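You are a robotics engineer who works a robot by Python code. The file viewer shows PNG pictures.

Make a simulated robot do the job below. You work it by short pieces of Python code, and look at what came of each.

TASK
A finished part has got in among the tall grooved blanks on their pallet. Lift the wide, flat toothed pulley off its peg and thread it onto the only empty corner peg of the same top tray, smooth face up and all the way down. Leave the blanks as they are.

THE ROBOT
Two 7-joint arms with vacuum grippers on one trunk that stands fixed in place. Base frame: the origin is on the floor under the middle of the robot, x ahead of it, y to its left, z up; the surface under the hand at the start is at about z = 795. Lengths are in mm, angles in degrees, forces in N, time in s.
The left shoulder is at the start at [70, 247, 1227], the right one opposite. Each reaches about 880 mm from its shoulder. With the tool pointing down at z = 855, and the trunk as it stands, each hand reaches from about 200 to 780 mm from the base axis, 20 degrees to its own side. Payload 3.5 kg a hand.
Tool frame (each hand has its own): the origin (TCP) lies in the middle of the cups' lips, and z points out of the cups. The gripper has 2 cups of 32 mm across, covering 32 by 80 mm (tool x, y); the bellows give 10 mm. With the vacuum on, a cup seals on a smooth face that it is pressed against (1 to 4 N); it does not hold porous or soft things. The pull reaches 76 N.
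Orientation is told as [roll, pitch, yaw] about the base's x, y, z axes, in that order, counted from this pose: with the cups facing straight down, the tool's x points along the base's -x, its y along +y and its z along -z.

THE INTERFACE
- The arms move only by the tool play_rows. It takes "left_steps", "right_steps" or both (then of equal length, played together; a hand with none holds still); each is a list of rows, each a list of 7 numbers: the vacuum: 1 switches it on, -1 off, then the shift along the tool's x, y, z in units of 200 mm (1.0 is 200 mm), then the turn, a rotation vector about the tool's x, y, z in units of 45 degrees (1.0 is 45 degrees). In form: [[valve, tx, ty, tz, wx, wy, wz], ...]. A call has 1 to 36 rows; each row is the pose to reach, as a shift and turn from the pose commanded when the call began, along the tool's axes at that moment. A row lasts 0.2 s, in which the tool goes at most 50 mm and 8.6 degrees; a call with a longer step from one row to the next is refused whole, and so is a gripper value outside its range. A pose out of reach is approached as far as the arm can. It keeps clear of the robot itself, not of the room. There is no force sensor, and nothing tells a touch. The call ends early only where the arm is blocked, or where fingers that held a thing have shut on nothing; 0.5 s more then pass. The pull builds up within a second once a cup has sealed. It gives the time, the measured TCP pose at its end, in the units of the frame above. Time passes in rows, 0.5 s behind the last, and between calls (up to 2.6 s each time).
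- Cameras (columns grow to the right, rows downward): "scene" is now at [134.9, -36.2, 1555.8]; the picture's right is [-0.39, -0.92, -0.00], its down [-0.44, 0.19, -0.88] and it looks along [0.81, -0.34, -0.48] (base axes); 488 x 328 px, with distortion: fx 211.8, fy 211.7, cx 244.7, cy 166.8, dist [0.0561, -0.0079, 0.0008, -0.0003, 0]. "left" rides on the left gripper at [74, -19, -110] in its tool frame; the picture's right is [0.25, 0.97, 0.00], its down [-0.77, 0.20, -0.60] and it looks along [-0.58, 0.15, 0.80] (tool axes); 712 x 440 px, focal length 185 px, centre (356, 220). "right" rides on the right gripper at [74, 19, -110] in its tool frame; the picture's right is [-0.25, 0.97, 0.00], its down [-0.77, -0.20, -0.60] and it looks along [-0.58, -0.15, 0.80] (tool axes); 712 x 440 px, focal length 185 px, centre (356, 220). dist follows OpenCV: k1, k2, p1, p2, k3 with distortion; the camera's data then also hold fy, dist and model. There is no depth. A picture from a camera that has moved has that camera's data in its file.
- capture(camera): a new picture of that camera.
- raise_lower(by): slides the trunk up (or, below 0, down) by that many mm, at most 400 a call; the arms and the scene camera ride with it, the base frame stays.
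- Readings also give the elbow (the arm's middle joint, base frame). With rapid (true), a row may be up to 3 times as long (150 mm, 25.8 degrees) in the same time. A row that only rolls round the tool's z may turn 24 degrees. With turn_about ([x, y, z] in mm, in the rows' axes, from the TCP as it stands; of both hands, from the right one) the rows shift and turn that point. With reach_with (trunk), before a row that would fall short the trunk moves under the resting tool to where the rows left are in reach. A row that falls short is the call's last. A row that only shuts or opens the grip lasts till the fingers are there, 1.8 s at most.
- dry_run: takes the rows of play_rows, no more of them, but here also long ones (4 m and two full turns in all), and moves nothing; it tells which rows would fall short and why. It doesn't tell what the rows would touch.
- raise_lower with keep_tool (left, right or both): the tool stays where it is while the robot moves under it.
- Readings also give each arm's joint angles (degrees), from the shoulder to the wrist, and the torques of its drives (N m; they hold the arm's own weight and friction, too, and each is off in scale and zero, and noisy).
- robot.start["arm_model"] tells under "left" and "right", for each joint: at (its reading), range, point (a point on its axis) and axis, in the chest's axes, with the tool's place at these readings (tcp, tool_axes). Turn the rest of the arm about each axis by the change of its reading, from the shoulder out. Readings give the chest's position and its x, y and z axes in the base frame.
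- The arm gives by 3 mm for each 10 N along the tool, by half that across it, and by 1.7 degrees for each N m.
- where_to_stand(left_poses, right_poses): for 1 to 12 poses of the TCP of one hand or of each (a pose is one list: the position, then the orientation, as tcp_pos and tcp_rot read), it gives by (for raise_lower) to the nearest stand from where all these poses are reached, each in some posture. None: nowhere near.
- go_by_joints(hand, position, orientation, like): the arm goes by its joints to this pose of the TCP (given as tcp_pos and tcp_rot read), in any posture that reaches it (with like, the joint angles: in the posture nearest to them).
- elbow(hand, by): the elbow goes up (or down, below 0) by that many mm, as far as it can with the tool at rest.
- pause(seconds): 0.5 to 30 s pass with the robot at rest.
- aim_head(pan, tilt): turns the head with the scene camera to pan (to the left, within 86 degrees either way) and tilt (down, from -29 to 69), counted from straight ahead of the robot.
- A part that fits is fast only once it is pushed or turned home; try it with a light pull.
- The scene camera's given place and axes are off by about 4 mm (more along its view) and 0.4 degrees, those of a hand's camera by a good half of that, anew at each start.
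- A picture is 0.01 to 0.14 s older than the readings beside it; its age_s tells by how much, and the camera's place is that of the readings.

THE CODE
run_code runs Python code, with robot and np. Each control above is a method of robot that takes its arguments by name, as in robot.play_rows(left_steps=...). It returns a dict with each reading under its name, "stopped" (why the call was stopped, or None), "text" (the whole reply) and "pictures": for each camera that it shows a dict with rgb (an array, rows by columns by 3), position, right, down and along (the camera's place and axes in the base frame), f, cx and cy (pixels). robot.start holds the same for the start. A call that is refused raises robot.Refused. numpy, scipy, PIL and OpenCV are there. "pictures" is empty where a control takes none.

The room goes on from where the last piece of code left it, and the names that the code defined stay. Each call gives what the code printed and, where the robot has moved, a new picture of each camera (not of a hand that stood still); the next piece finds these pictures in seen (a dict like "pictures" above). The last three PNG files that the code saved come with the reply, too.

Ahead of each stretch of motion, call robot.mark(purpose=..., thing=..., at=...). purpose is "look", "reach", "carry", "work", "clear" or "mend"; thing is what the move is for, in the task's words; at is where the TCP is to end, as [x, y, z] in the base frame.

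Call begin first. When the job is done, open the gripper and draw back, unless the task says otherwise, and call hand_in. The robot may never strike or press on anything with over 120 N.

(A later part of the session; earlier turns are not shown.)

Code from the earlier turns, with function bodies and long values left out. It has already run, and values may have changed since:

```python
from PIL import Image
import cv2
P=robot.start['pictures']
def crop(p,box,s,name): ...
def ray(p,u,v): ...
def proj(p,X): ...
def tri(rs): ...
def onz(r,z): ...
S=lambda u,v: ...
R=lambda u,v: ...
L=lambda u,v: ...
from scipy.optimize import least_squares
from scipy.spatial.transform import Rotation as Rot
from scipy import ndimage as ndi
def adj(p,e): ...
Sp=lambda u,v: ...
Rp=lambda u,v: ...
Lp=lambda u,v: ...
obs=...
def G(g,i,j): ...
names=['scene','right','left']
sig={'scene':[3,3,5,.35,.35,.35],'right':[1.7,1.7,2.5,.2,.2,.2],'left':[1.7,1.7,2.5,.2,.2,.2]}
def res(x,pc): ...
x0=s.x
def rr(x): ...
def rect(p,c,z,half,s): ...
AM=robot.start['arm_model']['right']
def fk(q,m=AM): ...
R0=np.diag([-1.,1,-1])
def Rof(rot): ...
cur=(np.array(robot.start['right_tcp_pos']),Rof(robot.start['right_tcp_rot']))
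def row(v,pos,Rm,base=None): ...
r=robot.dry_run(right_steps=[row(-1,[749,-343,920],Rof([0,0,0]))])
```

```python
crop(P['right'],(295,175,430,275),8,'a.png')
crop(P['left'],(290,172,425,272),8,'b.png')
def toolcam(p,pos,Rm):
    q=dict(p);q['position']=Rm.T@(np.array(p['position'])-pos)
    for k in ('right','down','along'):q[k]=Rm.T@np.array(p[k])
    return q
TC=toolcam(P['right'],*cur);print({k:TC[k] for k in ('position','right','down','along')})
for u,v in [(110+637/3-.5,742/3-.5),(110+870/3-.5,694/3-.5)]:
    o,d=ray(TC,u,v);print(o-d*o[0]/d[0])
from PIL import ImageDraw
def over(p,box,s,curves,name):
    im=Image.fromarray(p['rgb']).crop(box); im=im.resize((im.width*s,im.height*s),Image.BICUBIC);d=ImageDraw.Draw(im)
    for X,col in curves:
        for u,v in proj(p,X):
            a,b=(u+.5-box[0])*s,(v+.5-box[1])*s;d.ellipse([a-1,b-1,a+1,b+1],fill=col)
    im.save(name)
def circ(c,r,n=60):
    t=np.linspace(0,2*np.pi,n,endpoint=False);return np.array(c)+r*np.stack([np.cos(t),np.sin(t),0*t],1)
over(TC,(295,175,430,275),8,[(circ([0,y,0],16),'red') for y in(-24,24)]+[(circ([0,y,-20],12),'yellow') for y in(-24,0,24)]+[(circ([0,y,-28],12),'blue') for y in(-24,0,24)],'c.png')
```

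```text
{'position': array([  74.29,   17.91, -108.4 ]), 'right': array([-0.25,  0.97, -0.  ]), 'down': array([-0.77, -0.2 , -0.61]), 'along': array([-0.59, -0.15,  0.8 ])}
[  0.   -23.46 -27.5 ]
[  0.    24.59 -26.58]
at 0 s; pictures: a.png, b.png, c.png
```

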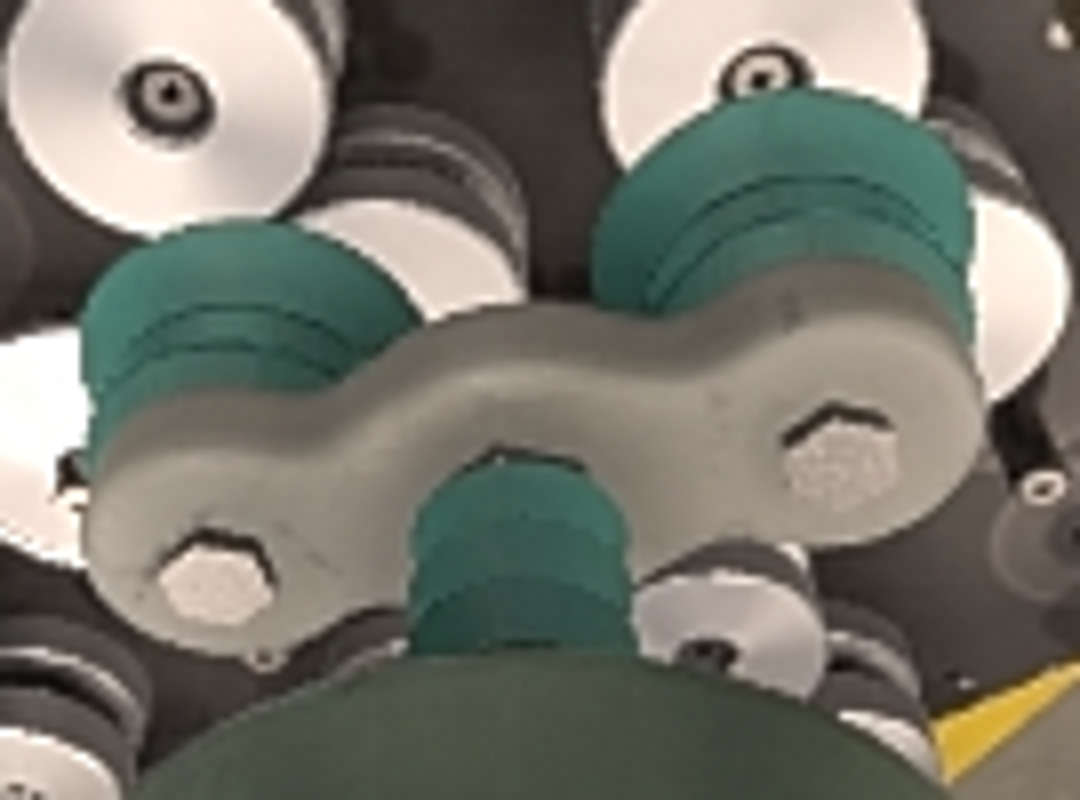

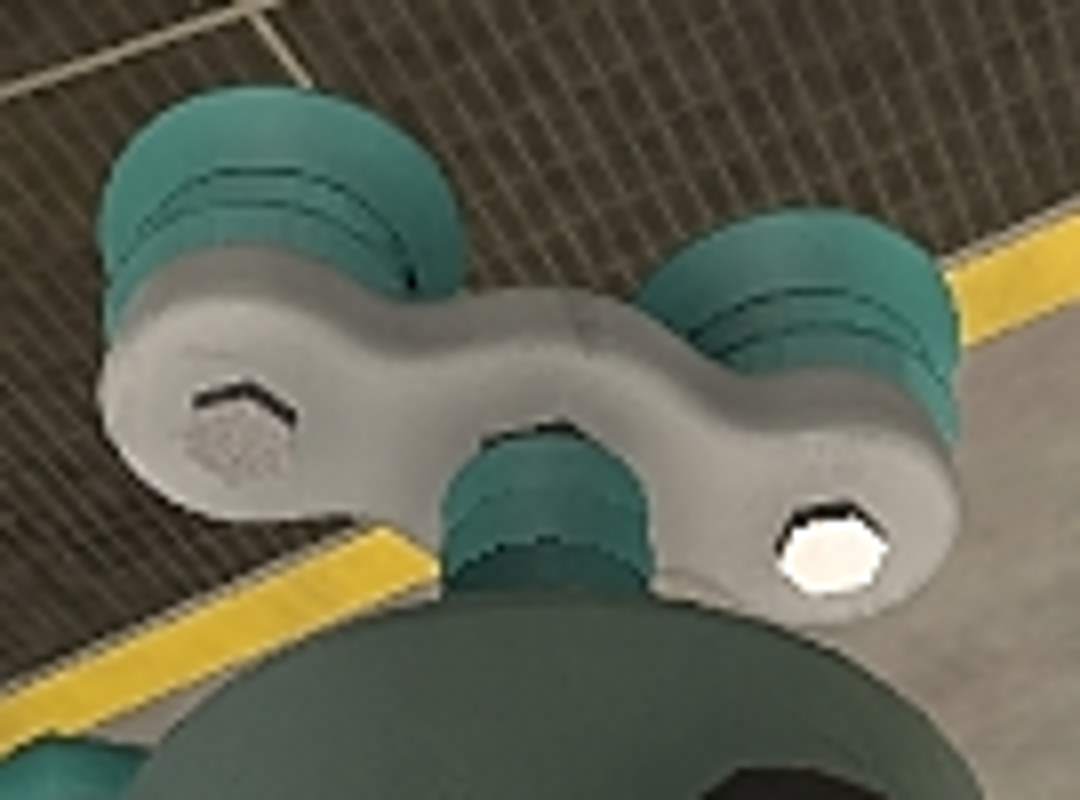

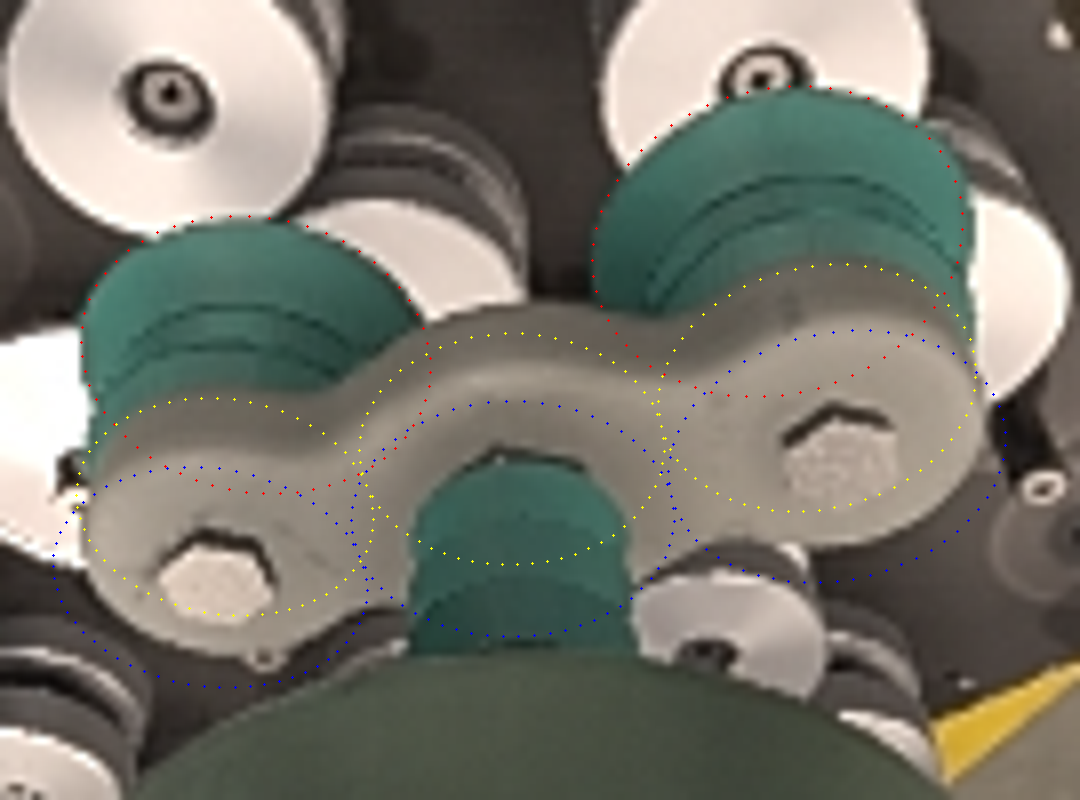

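```python
robot.mark(purpose="reach",thing="wide, flat toothed pulley",at=[587,-650,1010])
r=robot.raise_lower(by=-90);print(r['text'])
shots=[(robot.start,P)]
def snap():
    pics={}
    for n in names:
        rr_=robot.capture(camera=n);pics[n]=rr_['pictures'][n]
    return rr_,pics
c,pics=snap();print(c['text']);shots.append((r,pics))
```

```text
time: 1.6
left_tcp_pos: [496.6, -42.0, 1112.9]
left_tcp_rot: [0.0, 0.0, -0.1]
left_joint angles: [142.1, -7.6, 55.7, 82.3, 54.2, -56.4, 2.2]
left_joint torques: [21.38, 5.54, 3.8, -6.78, -0.15, 0.04, 0.04]
left_elbow: [300.3, 174.5, 1403.4]
right_tcp_pos: [420.3, -476.3, 1076.4]
right_tcp_rot: [-0.1, 0.1, 0.0]
right_joint angles: [151.7, -2.1, -51.4, 111.1, -34.3, -46.3, -21.0]
right_joint torques: [14.84, -4.78, -4.09, -5.73, 0.09, -0.01, 0.01]
right_elbow: [256.6, -257.1, 1441.8]
trunk travel left (down, up): [-633.0, 207.0]
chest position: [-1.9, -0.5, 1136.5]
chest axes: [[1.0, 0.0, 0.0004], [0.0, 1.0, 0.0], [-0.0004, 0.0, 1.0]]
head pan, tilt: [-23.0, 28.7]
taken
at 2 s; pictures: scene, right, left
```

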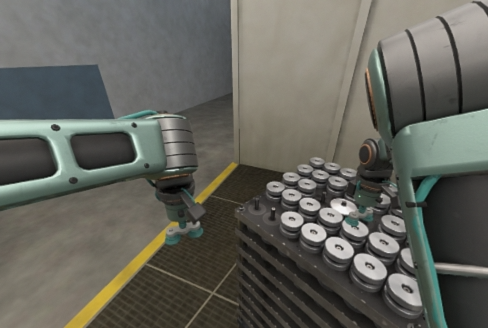

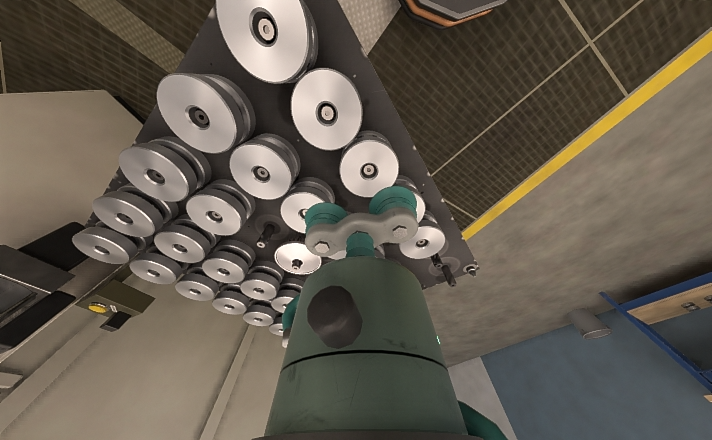

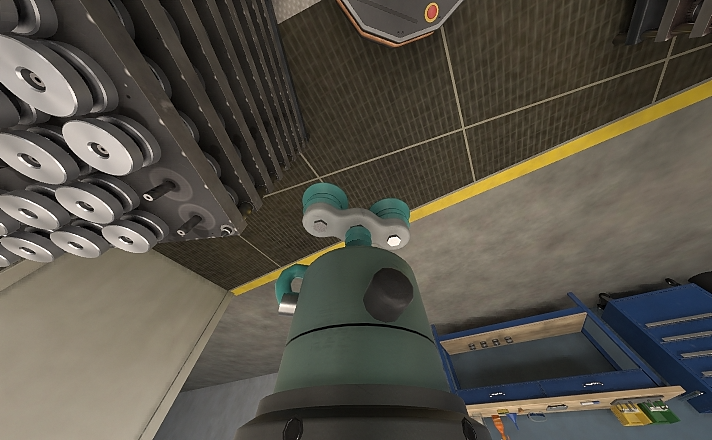

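```python
crop(pics['right'],(245,215,330,285),13,'a.png')
crop(pics['left'],(130,155,260,255),9,'b.png')
crop(pics['scene'],(305,180,385,240),13,'c.png')
for h in('left','right'):
    T=toolcam(pics[h],np.array(r[h+'_tcp_pos']),Rof(r[h+'_tcp_rot']));print(h,pics[h]['position'],T['position'],T['along']*100,T['right']*100)
print(pics['scene']['position'])
```

```text
left [ 423.3  -60.1 1223.2] [  73.27  -18.23 -110.3 ] [-58.35  15.44  79.73] [25.59 96.67  0.01]
right [ 345.9 -457.7 1184.8] [  74.59   18.41 -108.3 ] [-58.7  -15.37  79.48] [-25.28  96.75   0.04]
[ 134.1  -36.  1466.2]
at 2 s; pictures: a.png, b.png, c.png
```

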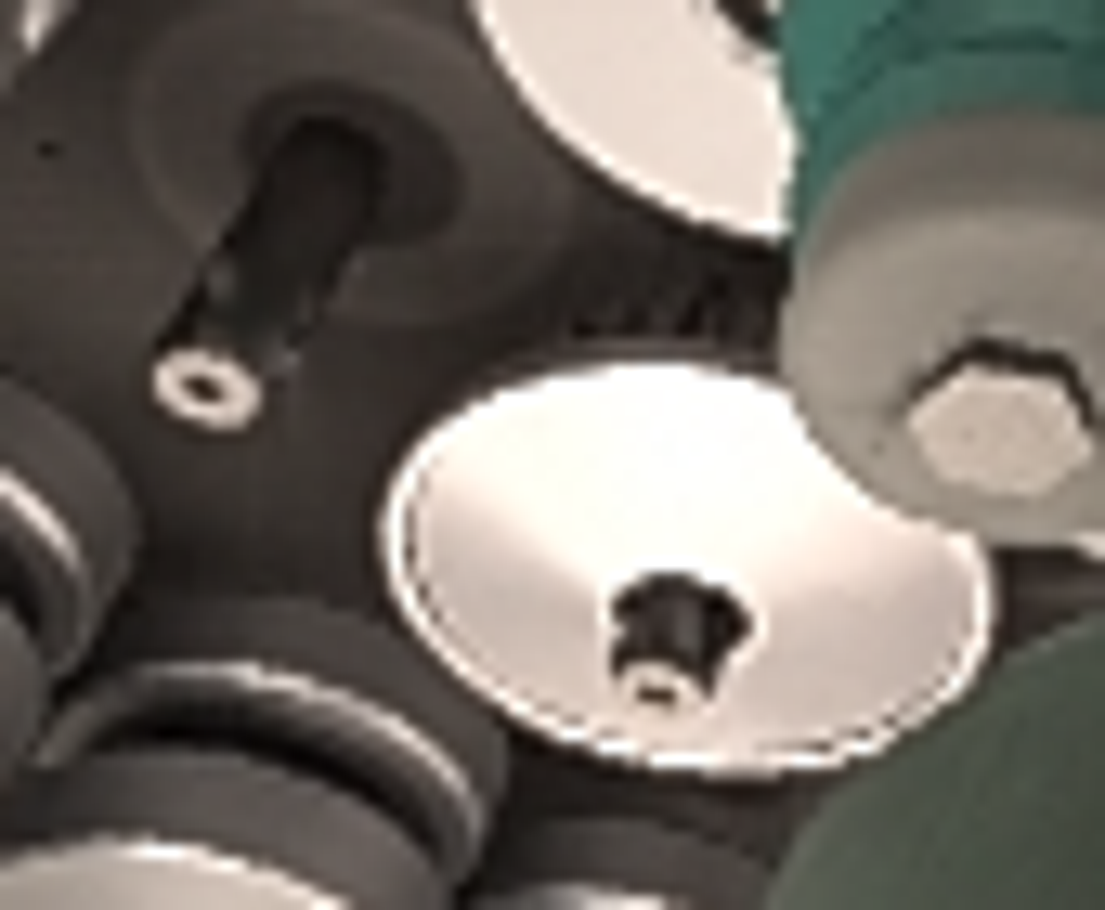

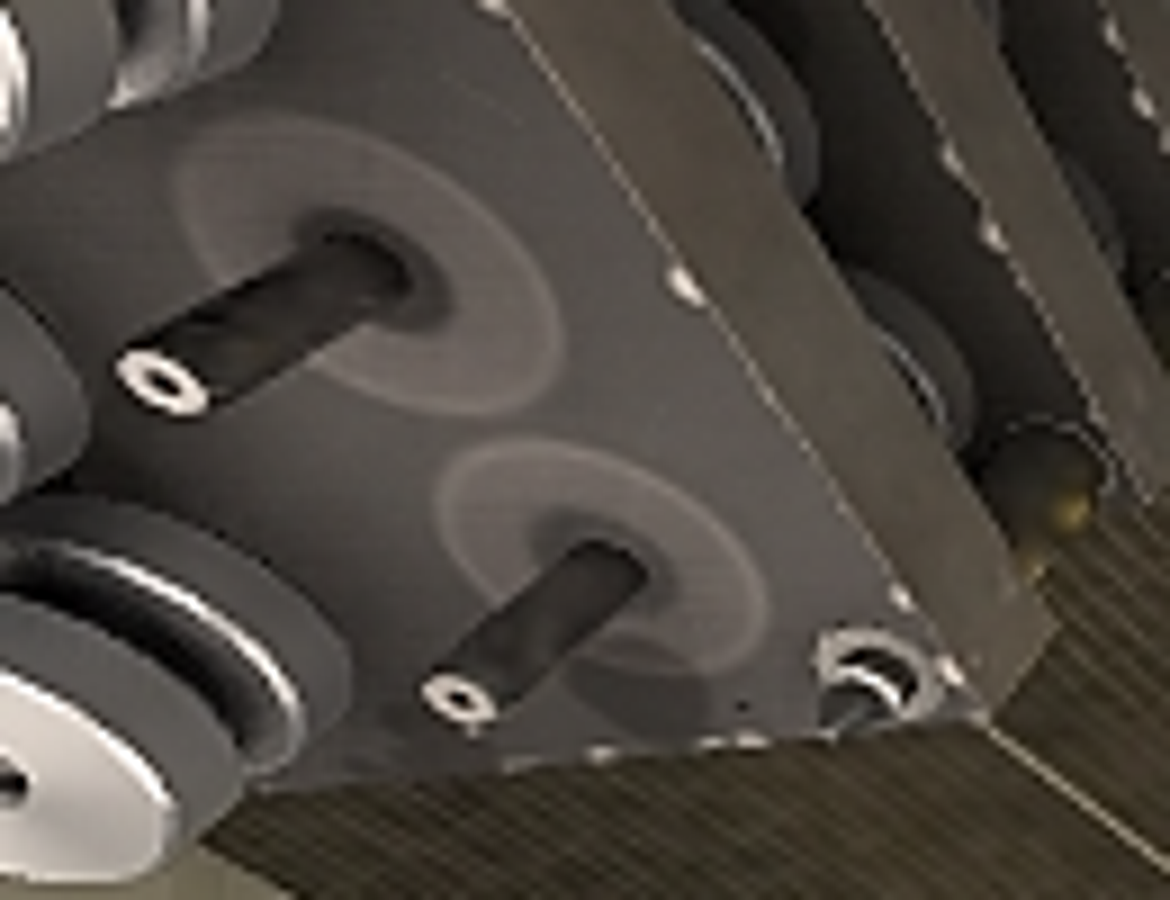

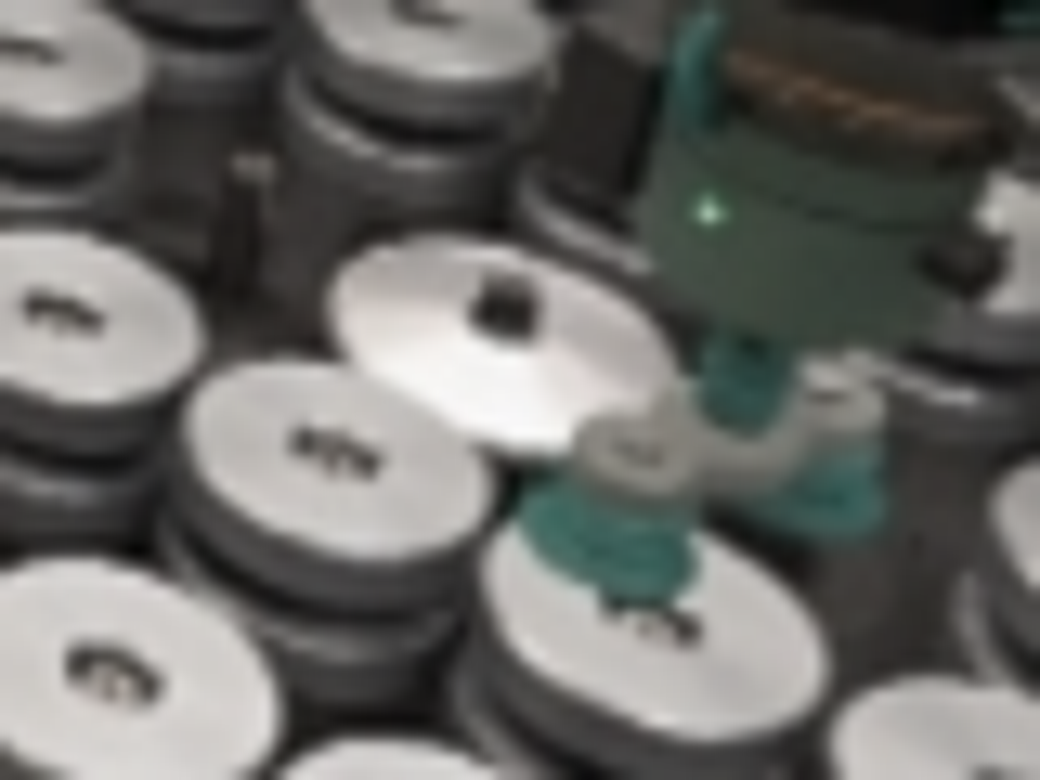

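```python
cur=(np.array([420.3,-476.2,1076.2]),Rof([0,0,0]))
def ease(n):
    t=np.arange(1,n+1)/n;return (1-np.cos(np.pi*t))/2
def line(pos,Rm,n,base=None):
    p0,Rb=base or cur;w=Rot.from_matrix(Rb.T@Rm).as_rotvec()
    return [(p0+(np.array(pos,float)-p0)*s,Rb@Rot.from_rotvec(w*s).as_matrix()) for s in ease(n)]
cmds=[None,cur]
def play(poses,v,shot=True):
    global cur,last,pics
    vs=v if isinstance(v,list) else [v]*len(poses)
    rows=[[float(a) for a in row(vv,p,Rm)] for vv,(p,Rm) in zip(vs,poses)]
    d=robot.dry_run(right_steps=rows)['text']
    if 'every row' not in d: print(d);return
    last=robot.play_rows(right_steps=rows);cur=poses[-1]
    print('stopped',last['stopped'],'cmd',cur[0],{k:last[k] for k in last if k.startswith('right') or k in('time','chest position')})
    if shot:
        _,pics=snap();shots.append((last,pics));cmds.append(cur)
robot.mark(purpose="reach",thing="wide, flat toothed pulley",at=[587,-650,1000])
play(line([587,-650,1000],Rof([0,0,-15]),11),-1)
crop(pics['right'],(270,90,450,260),6,'a.png')
```

```text
stopped None cmd [ 587. -650. 1000.] {'time': 4.2, 'right_tcp_pos': [586.8, -649.3, 1000.4], 'right_tcp_rot': [-0.1, 0.0, -15.0], 'right_joint angles': [121.4, 33.1, -27.7, 44.3, -25.0, -70.1, -2.8], 'right_joint torques': [22.98, -9.15, -1.37, -7.09, -0.1, -0.05, 0.02], 'right_elbow': [333.4, -452.2, 1264.5], "right joints allow a turn about the tool's z of": [250.0, -200.0], 'chest position': [-1.5, -0.7, 1136.4]}
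at 4 s; pictures: scene, right, a.png
```

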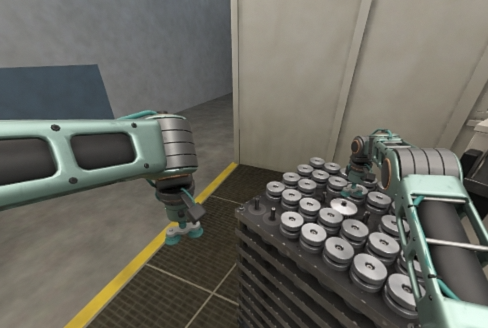

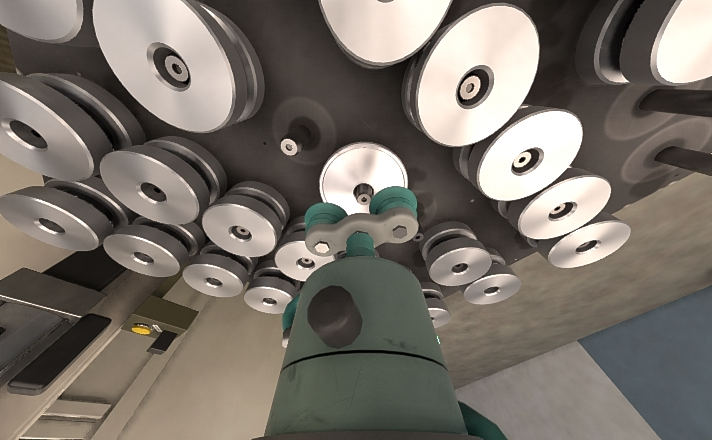

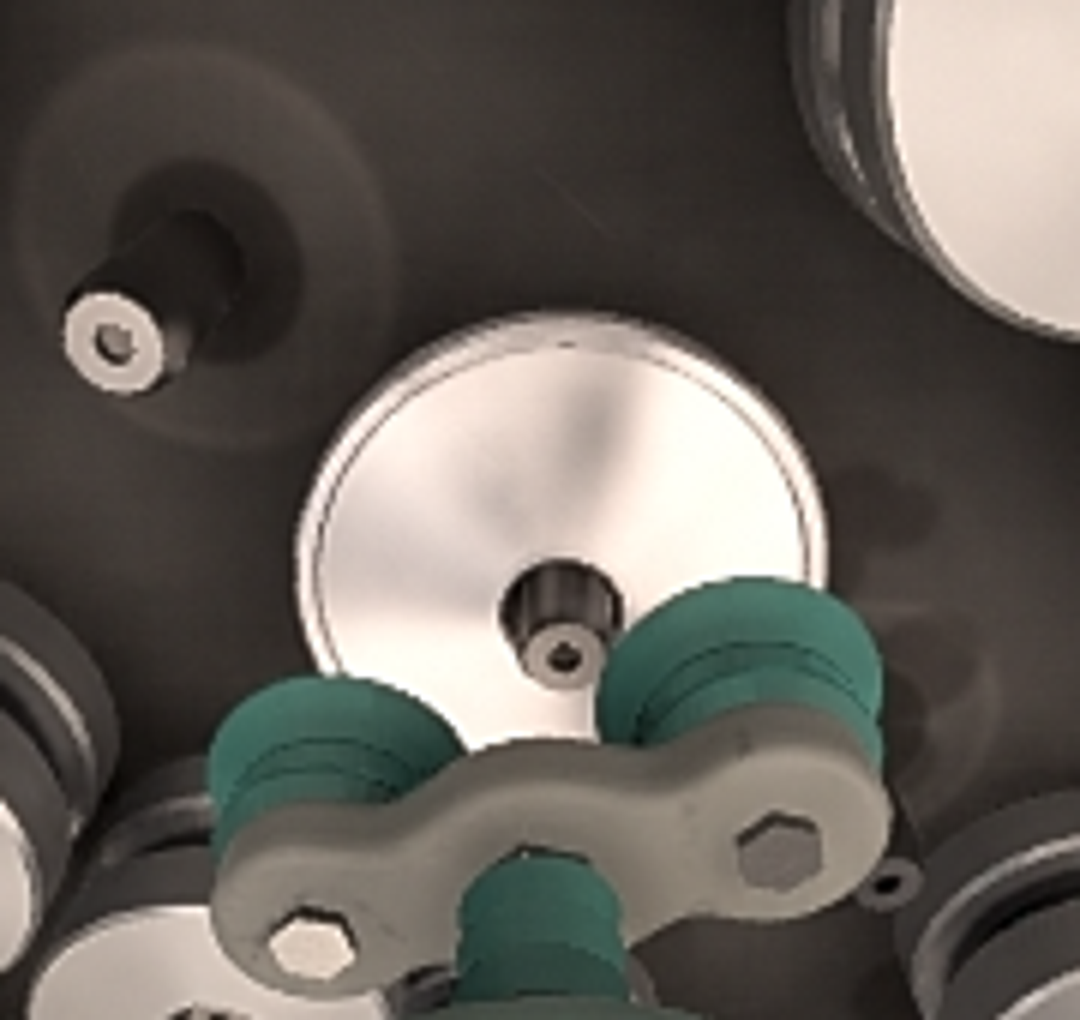

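```python
def E(n): k=names.index(n);return x0[8+6*k:14+6*k]
views=[(0,'right'),(1,'right'),(2,'right'),(0,'left'),(1,'left')]
tiles=[];lab=[]
for si,n in views:
    p=adj(shots[si][1][n],E(n))
    for i in range(7):
        for j in range(5):
            X=np.r_[G(x0,i,j),944];u,v=proj(p,X)[0]
            d=X-p['position'];steep=np.hypot(*d[:2])/-d[2]
            emp=(i,j) in[(5,0),(6,0),(2,2),(3,2),(4,2)]
            if d@p['along']>0 and 4<u<708 and 4<v<436 and (emp or steep<1.3):
                t=Image.fromarray(rect(p,X,944,14,4));dr=ImageDraw.Draw(t);dr.text((1,1),f"{len(lab)}:{si}{n[0]} {i}{j}",fill='red');dr.ellipse([55,55,57,57],fill='cyan')
                tiles.append(np.array(t));lab.append((si,n,i,j))
def mosaic(tiles,w,name):
    tiles=list(tiles)
    while len(tiles)%w: tiles.append(0*tiles[0])
    Image.fromarray(np.vstack([np.hstack(tiles[k:k+w]) for k in range(0,len(tiles),w)])).save(name)
mosaic(tiles,10,'a.png')
p=adj(shots[2][1]['right'],E('right'))
Image.fromarray(rect(p,(606,-655),925,60,8)).save('b.png')
T=toolcam(pics['right'],np.array(last['right_tcp_pos']),Rof(last['right_tcp_rot']));print(T['position'],T['along']*100,T['right']*100)
T=toolcam(pics['right'],*cur);print(T['position'],T['along']*100,T['right']*100)
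print(pics['left']['position'],pics['scene']['position'])
```

```text
[  72.84   16.63 -108.73] [-58.48 -15.38  79.65] [-25.31  96.75   0.1 ]
[  73.21   17.45 -109.1 ] [-58.48 -15.52  79.62] [-25.31  96.75   0.27]
[ 423.8  -60.2 1222.7] [ 134.6  -36.2 1466.1]
at 4 s; pictures: a.png, b.png
```

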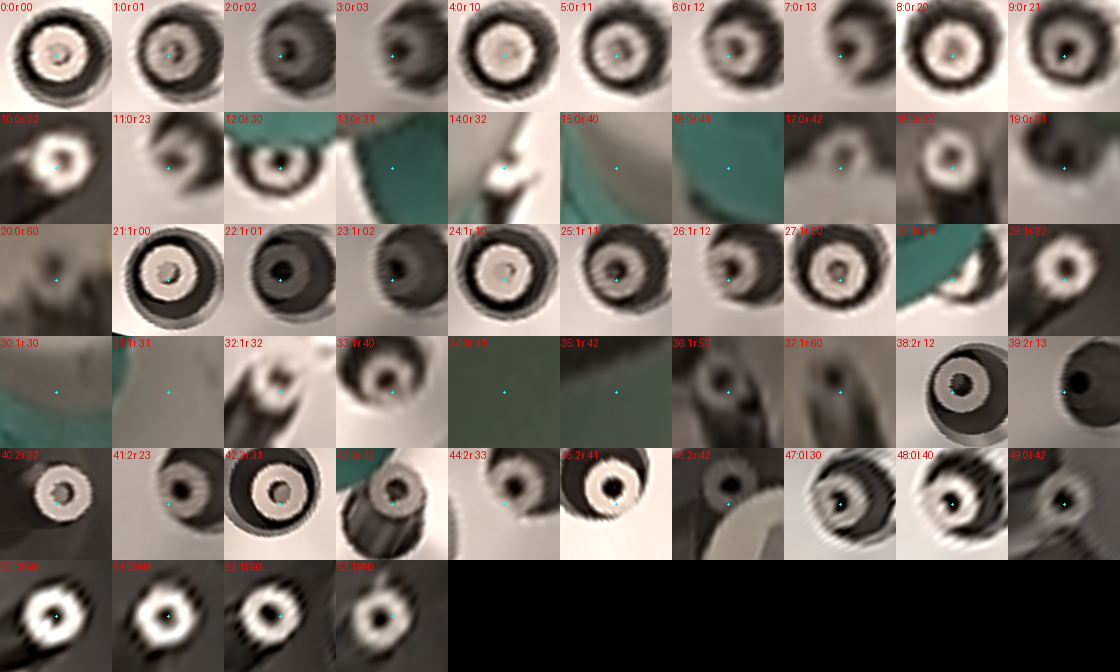

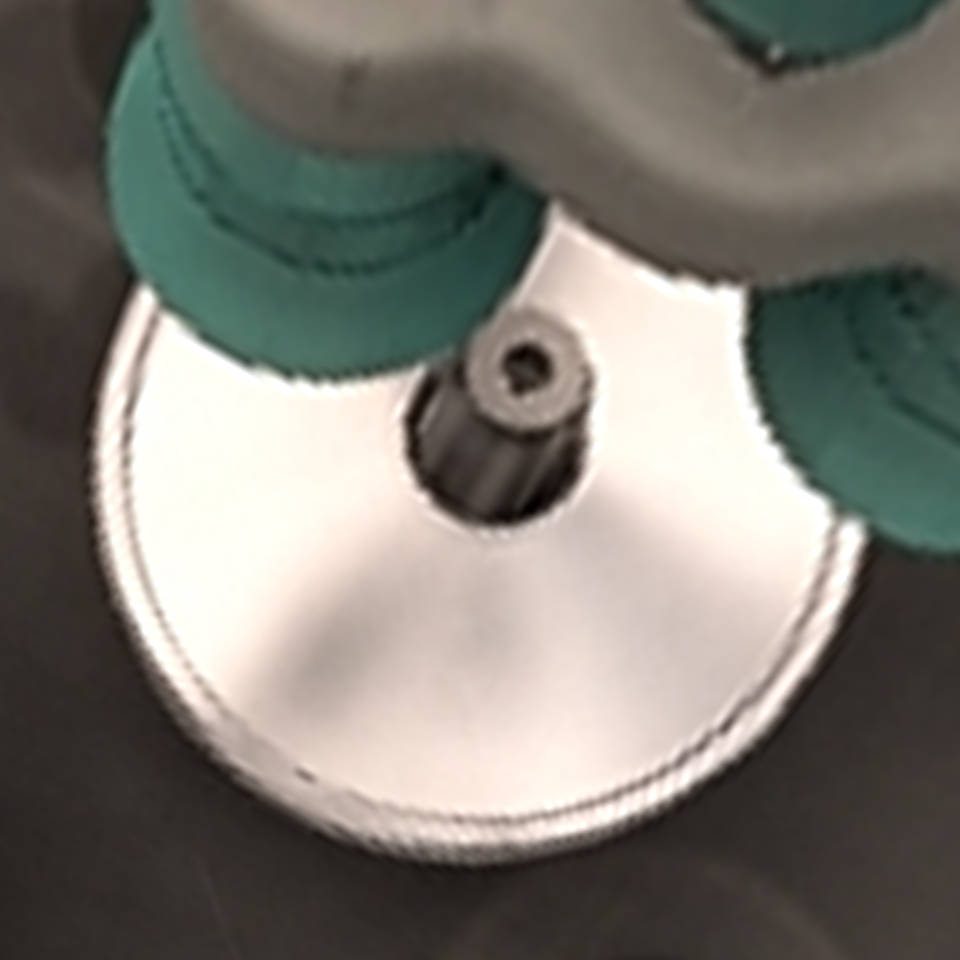

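```python
def findtop(p,X,rng=5.5):
    s=5;im=rect(p,X,X[2],16,s).astype(np.float32).mean(2)
    g=(np.arange(-42,43))/s;rr=np.hypot(*np.meshgrid(g,g))
    T=ndi.gaussian_filter(((rr<7)&(rr>2.5)).astype(np.float32),3)
    m=cv2.matchTemplate(im,T,cv2.TM_CCOEFF_NORMED,mask=(rr<8.4).astype(np.float32))
    m2=cv2.matchTemplate(im,T,cv2.TM_CCOEFF_NORMED,mask=(rr<5).astype(np.float32))
    n=m.shape[0];gg=(np.arange(n)+42+.5)/s-16
    out=[]
    for mm in(m,m2):
        mm=np.where(np.hypot(*np.meshgrid(gg,gg))<rng,np.nan_to_num(mm),-1)
        a,b=np.unravel_index(mm.argmax(),mm.shape);out.append((np.array([X[0]-gg[a],X[1]-gg[b],X[2]]),mm.max()))
    return out[0] if out[0][1]>.72 else out[1]
good=[0,1,2,4,5,6,8,9,10,17,18,21,22,24,25,26,27,29,32,33,36,37,38,40,41,42,43,44,45,46,47,48,49,50,51,52,53]
O=[]
for k in good:
    si,n,i,j=lab[k];p=adj(shots[si][1][n],E(n));X=np.r_[G(x0,i,j),944]
    Y,sc=findtop(p,X);O.append((si,n,i,j,'p',*proj(p,Y)[0],.25));print(lab[k],Y-X,round(float(sc),2))
for (i,j,t),l in obs.items():
    for n,u,v in l:
        if n=='scene' or t=='t':O.append((0,n,i,j,t,u,v,.6))
O+=[(2,'right',2,2,'t',270+190/6-.5,90+262/6-.5,1.5)]
vs=sorted({o[:2] for o in O})
def cams(x):
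    return {v:adj(shots[v[0]][1][v[1]],x[8+6*names.index(v[1]):][:6]+x[26+6*k:][:6]) for k,v in enumerate(vs)}
def res2(x):
    g=x[:5];z={'b':x[5],'p':x[6],'t':x[7]};r=[];C=cams(x)
    for si,n,i,j,t,u,v,sg in O: r+=list((proj(C[si,n],np.r_[G(g,i,j),z[t]])[0]-[u,v])/sg)
    for k,n in enumerate(names): r+=list(x[8+6*k:14+6*k]/sig[n])
    r+=list((x[26:].reshape(-1,6)/[.4,.4,.4,.04,.04,.04]).ravel())
    return np.array(r)
s=least_squares(res2,np.r_[x0,np.zeros(6*len(vs))],loss='soft_l1');x1=s.x
print(s.cost,x1[:8],x1[8:].reshape(-1,6),vs,G(x1,6,0));print(np.sqrt(np.diag(np.linalg.inv(s.jac.T@s.jac)))[:26]);print(s.fun[:74]*.25)
```

```text
(0, 'right', 0, 0) [ 0.5 -0.9  0. ] 0.88
(0, 'right', 0, 1) [ 0.9 -1.5  0. ] 0.88
(0, 'right', 0, 2) [ 1.1 -2.5  0. ] 0.89
(0, 'right', 1, 0) [ 0.9 -0.5  0. ] 0.89
(0, 'right', 1, 1) [ 1.3 -1.1  0. ] 0.92
(0, 'right', 1, 2) [ 2.1 -2.3  0. ] 0.75
(0, 'right', 2, 0) [ 1.3 -0.3  0. ] 0.94
(0, 'right', 2, 1) [ 1.9 -0.9  0. ] 0.92
(0, 'right', 2, 2) [ 1.7 -1.3  0. ] 0.92
(0, 'right', 4, 2) [ 2.7 -0.9  0. ] 0.89
(0, 'right', 5, 0) [2.3 0.5 0. ] 0.9
(1, 'right', 0, 0) [ 1.7 -0.3  0. ] 0.89
(1, 'right', 0, 1) [ 2.1 -1.3  0. ] 0.76
(1, 'right', 1, 0) [1.9 0.1 0. ] 0.87
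(1, 'right', 1, 1) [ 2.5 -0.7  0. ] 0.93
(1, 'right', 1, 2) [ 2.7 -1.1  0. ] 0.93
(1, 'right', 2, 0) [2.3 0.5 0. ] 0.95
(1, 'right', 2, 2) [ 3.1 -0.3  0. ] 0.95
(1, 'right', 3, 2) [ 3.5 -0.1  0. ] 0.92
(1, 'right', 4, 0) [2.9 1.3 0. ] 0.95
(1, 'right', 5, 0) [2.7 1.7 0. ] 0.73
(1, 'right', 6, 0) [3.7 1.5 0. ] 0.96
(2, 'right', 1, 2) [ 1.7 -2.7  0. ] 0.9
(2, 'right', 2, 2) [ 2.7 -1.9  0. ] 0.91
(2, 'right', 2, 3) [ 3.3 -3.3  0. ] 0.98
(2, 'right', 3, 1) [3.1 0.3 0. ] 0.9
(2, 'right', 3, 2) [ 3.7 -1.1  0. ] 0.92
(2, 'right', 3, 3) [ 4.3 -2.7  0. ] 0.97
(2, 'right', 4, 1) [4.3 0.9 0. ] 0.81
(2, 'right', 4, 2) [ 4.7 -0.9  0. ] 0.97
(0, 'left', 3, 0) [ 0.7 -0.1  0. ] 0.9
(0, 'left', 4, 0) [0.5 0.1 0. ] 0.93
(0, 'left', 4, 2) [0.9 0.1 0. ] 0.78
(0, 'left', 5, 0) [0.1 0.5 0. ] 0.96
(0, 'left', 6, 0) [-0.3  0.7  0. ] 0.95
(1, 'left', 5, 0) [0.3 2.5 0. ] 0.96
(1, 'left', 6, 0) [-0.7  2.9  0. ] 0.93
19.84050364039441 [ 608.23 -655.98   21.87   83.08  118.38  948.19  944.32  895.63] [[-1.06 -0.46  1.98 -0.1  -0.37 -0.52]
 [-0.74 -1.82  1.24 -0.09  0.08  0.11]
 [ 0.02  0.74 -3.14 -0.26 -0.14  0.03]
 [ 0.2   0.09  0.16 -0.01  0.02 -0.  ]
 [ 0.22  0.2   0.13 -0.01  0.03 -0.  ]
 [-0.02 -0.01  0.01 -0.   -0.   -0.  ]
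 [-0.2  -0.05 -0.23  0.   -0.03  0.  ]
 [-0.47  0.02 -0.46  0.   -0.03  0.01]
 [ 0.07 -0.37  0.24  0.    0.   -0.01]] [(0, 'left'), (0, 'right'), (0, 'scene'), (1, 'left'), (1, 'right'), (2, 'right')] [ 751.35 -343.42]
[1.86 1.47 0.12 0.19 0.27 2.9  2.34 2.75 2.72 2.55 2.71 0.17 0.18 0.22
 1.29 1.69 2.2  0.07 0.09 0.11 1.41 1.62 2.55 0.16 0.12 0.12]
[ 0.   -0.11 -0.08  0.05  0.2   0.13  0.01  0.05 -0.06  0.08  0.08 -0.19
  0.08  0.06 -0.03 -0.04  0.01  0.16 -0.   -0.07  0.01 -0.   -0.17 -0.36
  0.16 -0.08  0.02  0.1   0.07 -0.01  0.12  0.11 -0.    0.11 -0.14  0.05
 -0.09 -0.05 -0.11  0.09 -0.17  0.2   0.05 -0.1   0.07 -0.19  0.01  0.1
  0.16  0.09 -0.   -0.06 -0.21  0.17  0.03  0.   -0.11 -0.11  0.03 -0.03
 -0.   -0.04  0.1   0.01 -0.02 -0.01  0.05  0.05  0.07  0.05 -0.06 -0.07
 -0.08  0.05]
at 4 s; pictures: none, as the robot has not moved
```

```python
CC=cams(x1)
def radial(p,c,r0,r1,angs,mode,chan=None,Rm=np.eye(3)):
    im=p['rgb'].astype(np.float32);im=im.mean(2) if chan is None else chan(im)
    out=[];rs=np.arange(r0,r1,.1)
    for a in angs:
        d=Rm@np.array([np.cos(np.radians(a)),np.sin(np.radians(a)),0])
        uv=proj(p,np.array(c)+rs[:,None]*d);f=ndi.map_coordinates(im,[uv[:,1],uv[:,0]],order=3)
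        g=ndi.gaussian_filter1d(f,2,order=1,mode='nearest')
        sc={'fall':-g,'rise':g,'abs':abs(g),'dark':ndi.gaussian_filter1d(f,4,order=2,mode='nearest')}[mode]
        k=sc.argmax()
        if 2<k<len(rs)-3: out.append((*uv[k],a,rs[k],sc[k]))
    return np.array(out)
def fitc(p,uv,z):
    X=np.array([onz(ray(p,u,v),z)[:2] for u,v in uv[:,:2]])
    s=least_squares(lambda x:np.linalg.norm(X-x[:2],axis=1)-x[2],[*X.mean(0),20],loss='soft_l1',f_scale=.3);return s.x,np.median(abs(s.fun)),len(X)
c0=[607.5,-656.5,925]
e2=radial(CC[2,'right'],c0,46.7,53,np.r_[65:130:3,200:260:3],'fall')
g2=radial(CC[2,'right'],c0,41,47.5,np.r_[65:260:3],'dark')
b2=radial(CC[2,'right'],c0,8,15,np.r_[60:290:6],'rise')
e1=radial(CC[1,'right'],c0,46,54,np.r_[155:400:4,65:95:4],'fall')
g1=radial(CC[1,'right'],c0,41,48,np.r_[230:400:4,65:90:4],'dark')
b1=radial(CC[1,'right'],c0,8,15,np.r_[50:230:6],'rise')
e0=radial(CC[0,'right'],c0,45,54,np.r_[175:330:4],'fall')
for z in (921,923,925,927,929):
    print(z)
    for nm,v,e in(('rim2',2,e2),('rim1',1,e1),('rim0',0,e0),('gr2',2,g2),('gr1',1,g1),('bore2',2,b2),('bore1',1,b1)):print('  ',nm,*fitc(CC[v,'right'],e,z))
Image.fromarray(np.hstack([rect(CC[v,'right'],(608.2,-656),926,56,5) for v in(1,2)])).save('a.png')
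crop(shots[2][1]['right'],(580,60,712,210),7,'b.png')
```

```text
921
   rim2 [ 609.38 -656.49   49.07] 0.10115665969000531 42
   rim1 [ 610.09 -657.39   49.39] 0.37531856507358796 70
   rim0 [ 609.42 -656.42   49.89] 0.2615174171895589 39
   gr2 [ 608.62 -656.16   45.35] 0.06912362017160945 61
   gr1 [ 617.53 -660.48   46.27] 0.6480537260599917 19
   bore2 [ 612.14 -657.86   11.69] 0.0985320297333967 39
   bore1 [ 612.08 -659.56    8.9 ] 0.3185517079505287 20
923
   rim2 [ 608.41 -656.03   48.55] 0.10008484636204074 42
   rim1 [ 608.07 -655.87   49.01] 0.3726799811536736 70
   rim0 [ 607.92 -655.29   49.61] 0.259844276692057 39
   gr2 [ 607.66 -655.71   44.86] 0.06864118108263284 61
   gr1 [ 615.44 -658.94   45.92] 0.6434468232216943 19
   bore2 [ 611.14 -657.39   11.56] 0.09751050561402685 39
   bore1 [ 610.04 -658.02    8.83] 0.3176255470663891 20
925
   rim2 [ 607.45 -655.58   48.02] 0.09901273256053145 42
   rim1 [ 606.04 -654.35   48.64] 0.3700403118644644 70
   rim0 [ 606.42 -654.16   49.33] 0.25817319331226685 39
   gr2 [ 606.7  -655.26   44.37] 0.06815542063275615 61
   gr1 [ 613.36 -657.4    45.56] 0.6388356393464107 19
   bore2 [ 610.15 -656.92   11.44] 0.09648742293856394 39
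   bore1 [ 608.   -656.49    8.77] 0.3167120988829062 20
927
   rim2 [ 606.48 -655.13   47.49] 0.09794031409485981 42
   rim1 [ 604.01 -652.84   48.26] 0.3673995484152037 70
   rim0 [ 604.92 -653.03   49.04] 0.2565040556231537 39
   gr2 [ 605.74 -654.81   43.88] 0.06766624629269558 61
   gr1 [ 611.27 -655.86   45.21] 0.6342202702054536 19
   bore2 [ 609.15 -656.45   11.31] 0.09546278349181314 39
   bore1 [ 605.96 -654.95    8.7 ] 0.31579081695848465 20
929
   rim2 [ 605.52 -654.67   46.96] 0.09686758662724415 42
   rim1 [ 601.99 -651.32   47.88] 0.36475826255819044 70
   rim0 [ 603.42 -651.91   48.76] 0.2548370667874451 39
   gr2 [ 604.79 -654.36   43.39] 0.06717363527049969 61
   gr1 [ 609.19 -654.32   44.86] 0.6296003501126606 19
   bore2 [ 608.15 -655.98   11.18] 0.09443663154874926 39
   bore1 [ 603.91 -653.42    8.63] 0.3149095290707544 20
at 4 s; pictures: a.png, b.png
```

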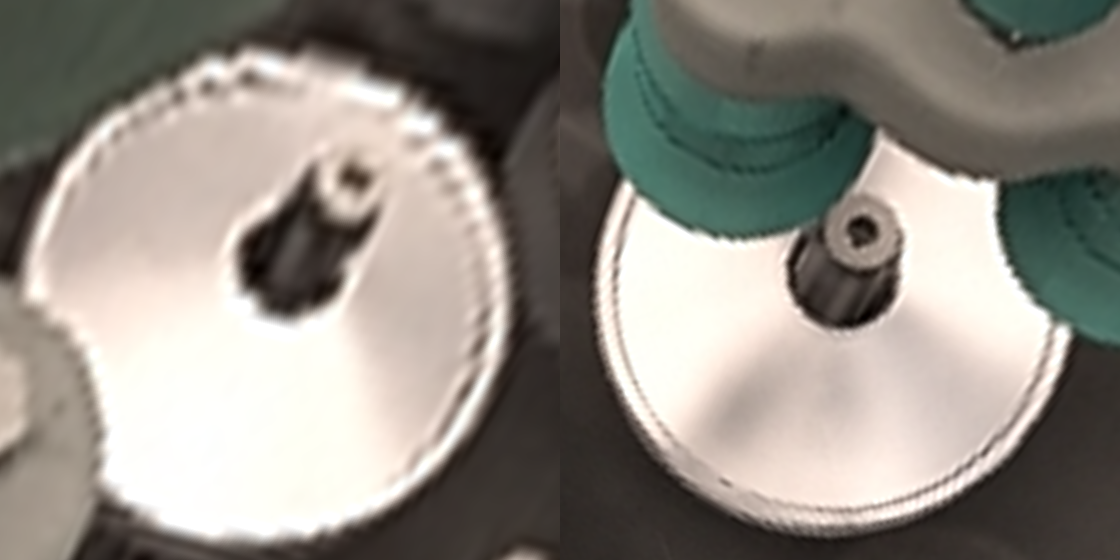

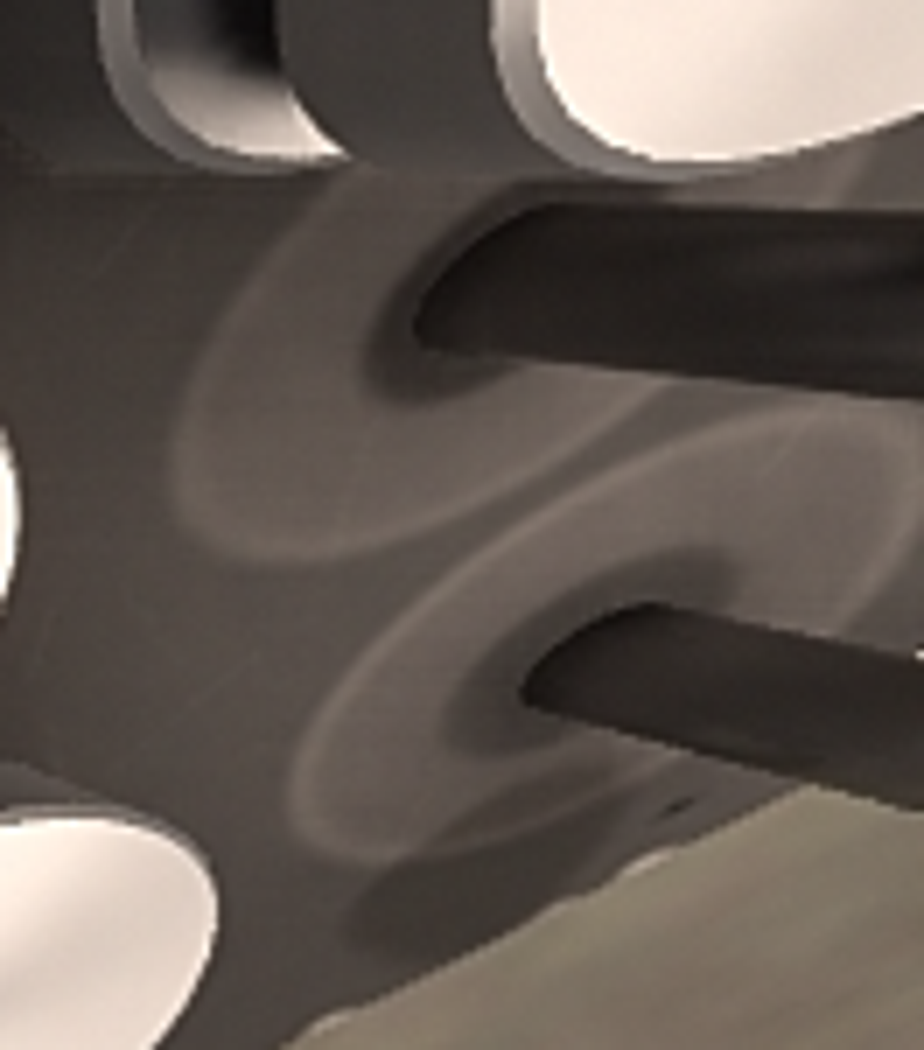

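```python
ims=[robot.capture(camera='right')['pictures']['right']['rgb'].astype(float) for _ in range(4)]
pa=dict(CC[2,'right']);pa['rgb']=np.mean(ims,0).astype(np.uint8)
crop(pa,(340,170,390,215),22,'a.png')
pc_=np.array([608.3,-656.0])
for v in [(2,'right'),(1,'right'),(0,'right'),(0,'left')]:
    p=CC[v];d=p['position'][:2]-pc_;a=np.degrees(np.arctan2(d[1],d[0]));tn=np.linalg.norm(d)/(p['position'][2]-923)
    print(v,'az',round(a),'tan',round(tn,2))
    e=radial(p,[*pc_,923],0,16,a+np.arange(-90,91,15),'rise');print('  bore',e[:,2]-a,e[:,3])
    e=radial(p,[*pc_,923],42,56,a+np.arange(-180,180,20),'fall');print('  rim',e[:,2]-a,e[:,3])
Image.fromarray(np.hstack([rect(CC[0,'left'],pc_,923,60,4.5),rect(adj(shots[2][1]['scene'],x1[8:14]),pc_,923,60,4.5)])).save('b.png')
q=dict(CC[1,'right']);q['rgb']=(255*(q['rgb']/255.)**.5).astype(np.uint8);crop(q,(268,228,328,280),18,'c.png')
```

```text
(2, 'right') az 155 tan 0.53
  bore [-90. -75. -60. -45. -30. -15.   0.  15.  30.  45.  60.  75.  90.] [11.4 10.1  9.6  9.1  8.4  8.6  8.6  8.6  8.7  9.1  9.5 10.5 11.5]
  rim [-180. -160. -140. -120. -100.  -80.  -60.  -40.  -20.    0.   20.   40.
   60.   80.  100.  120.  140.  160.] [48.2 43.5 43.4 42.4 43.5 48.6 48.4 48.4 50.8 50.8 50.9 48.4 48.5 48.1
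 48.3 54.1 47.2 51.9]
(1, 'right') az 143 tan 1.27
  bore [-90. -75. -60. -45. -30. -15.   0.  15.  30.  45.  60.  75.  90.] [8.1 6.1 6.1 2.4 2.7 2.7 3.  4.1 4.4 4.6 5.4 6.7 7.8]
  rim [-180. -160. -140. -120. -100.  -80.  -60.  -40.  -20.    0.   20.   40.
   60.   80.  100.  120.  140.  160.] [49.1 48.8 49.5 47.5 48.5 48.7 49.8 42.3 42.3 51.6 51.1 49.6 49.1 48.6
 48.1 48.6 48.6 49.1]
(0, 'right') az 143 tan 0.94
  bore [-90. -75. -60. -45. -30. -15.   0.  15.  30.  45.  60.  75.  90.] [ 0.5  0.5  0.6  0.6  0.7  0.8  9.5 12.  11.8  6.9  7.5  8.4  9.4]
  rim [-180. -160. -140. -100.  -80.  -60.  -40.  -20.    0.   20.   40.   60.
   80.  100.  120.  140.  160.] [49.3 46.1 45.7 55.6 48.2 44.  52.1 55.6 48.4 51.8 49.9 50.  49.3 48.6
 49.  48.5 48.8]
(0, 'left') az 107 tan 1.59
  bore [-90. -75. -60. -45. -30. -15.   0.  15.  30.  45.  60.  75.  90.] [6.3 2.2 2.2 2.3 2.5 1.2 1.6 1.6 1.8 3.2 2.6 2.1 5.4]
  rim [-140. -120. -100.  -80.  -60.  -40.  -20.    0.   20.   40.] [48.2 48.5 48.5 48.9 48.3 50.2 52.4 42.3 42.6 50.9]
at 4 s; pictures: a.png, b.png, c.png
```

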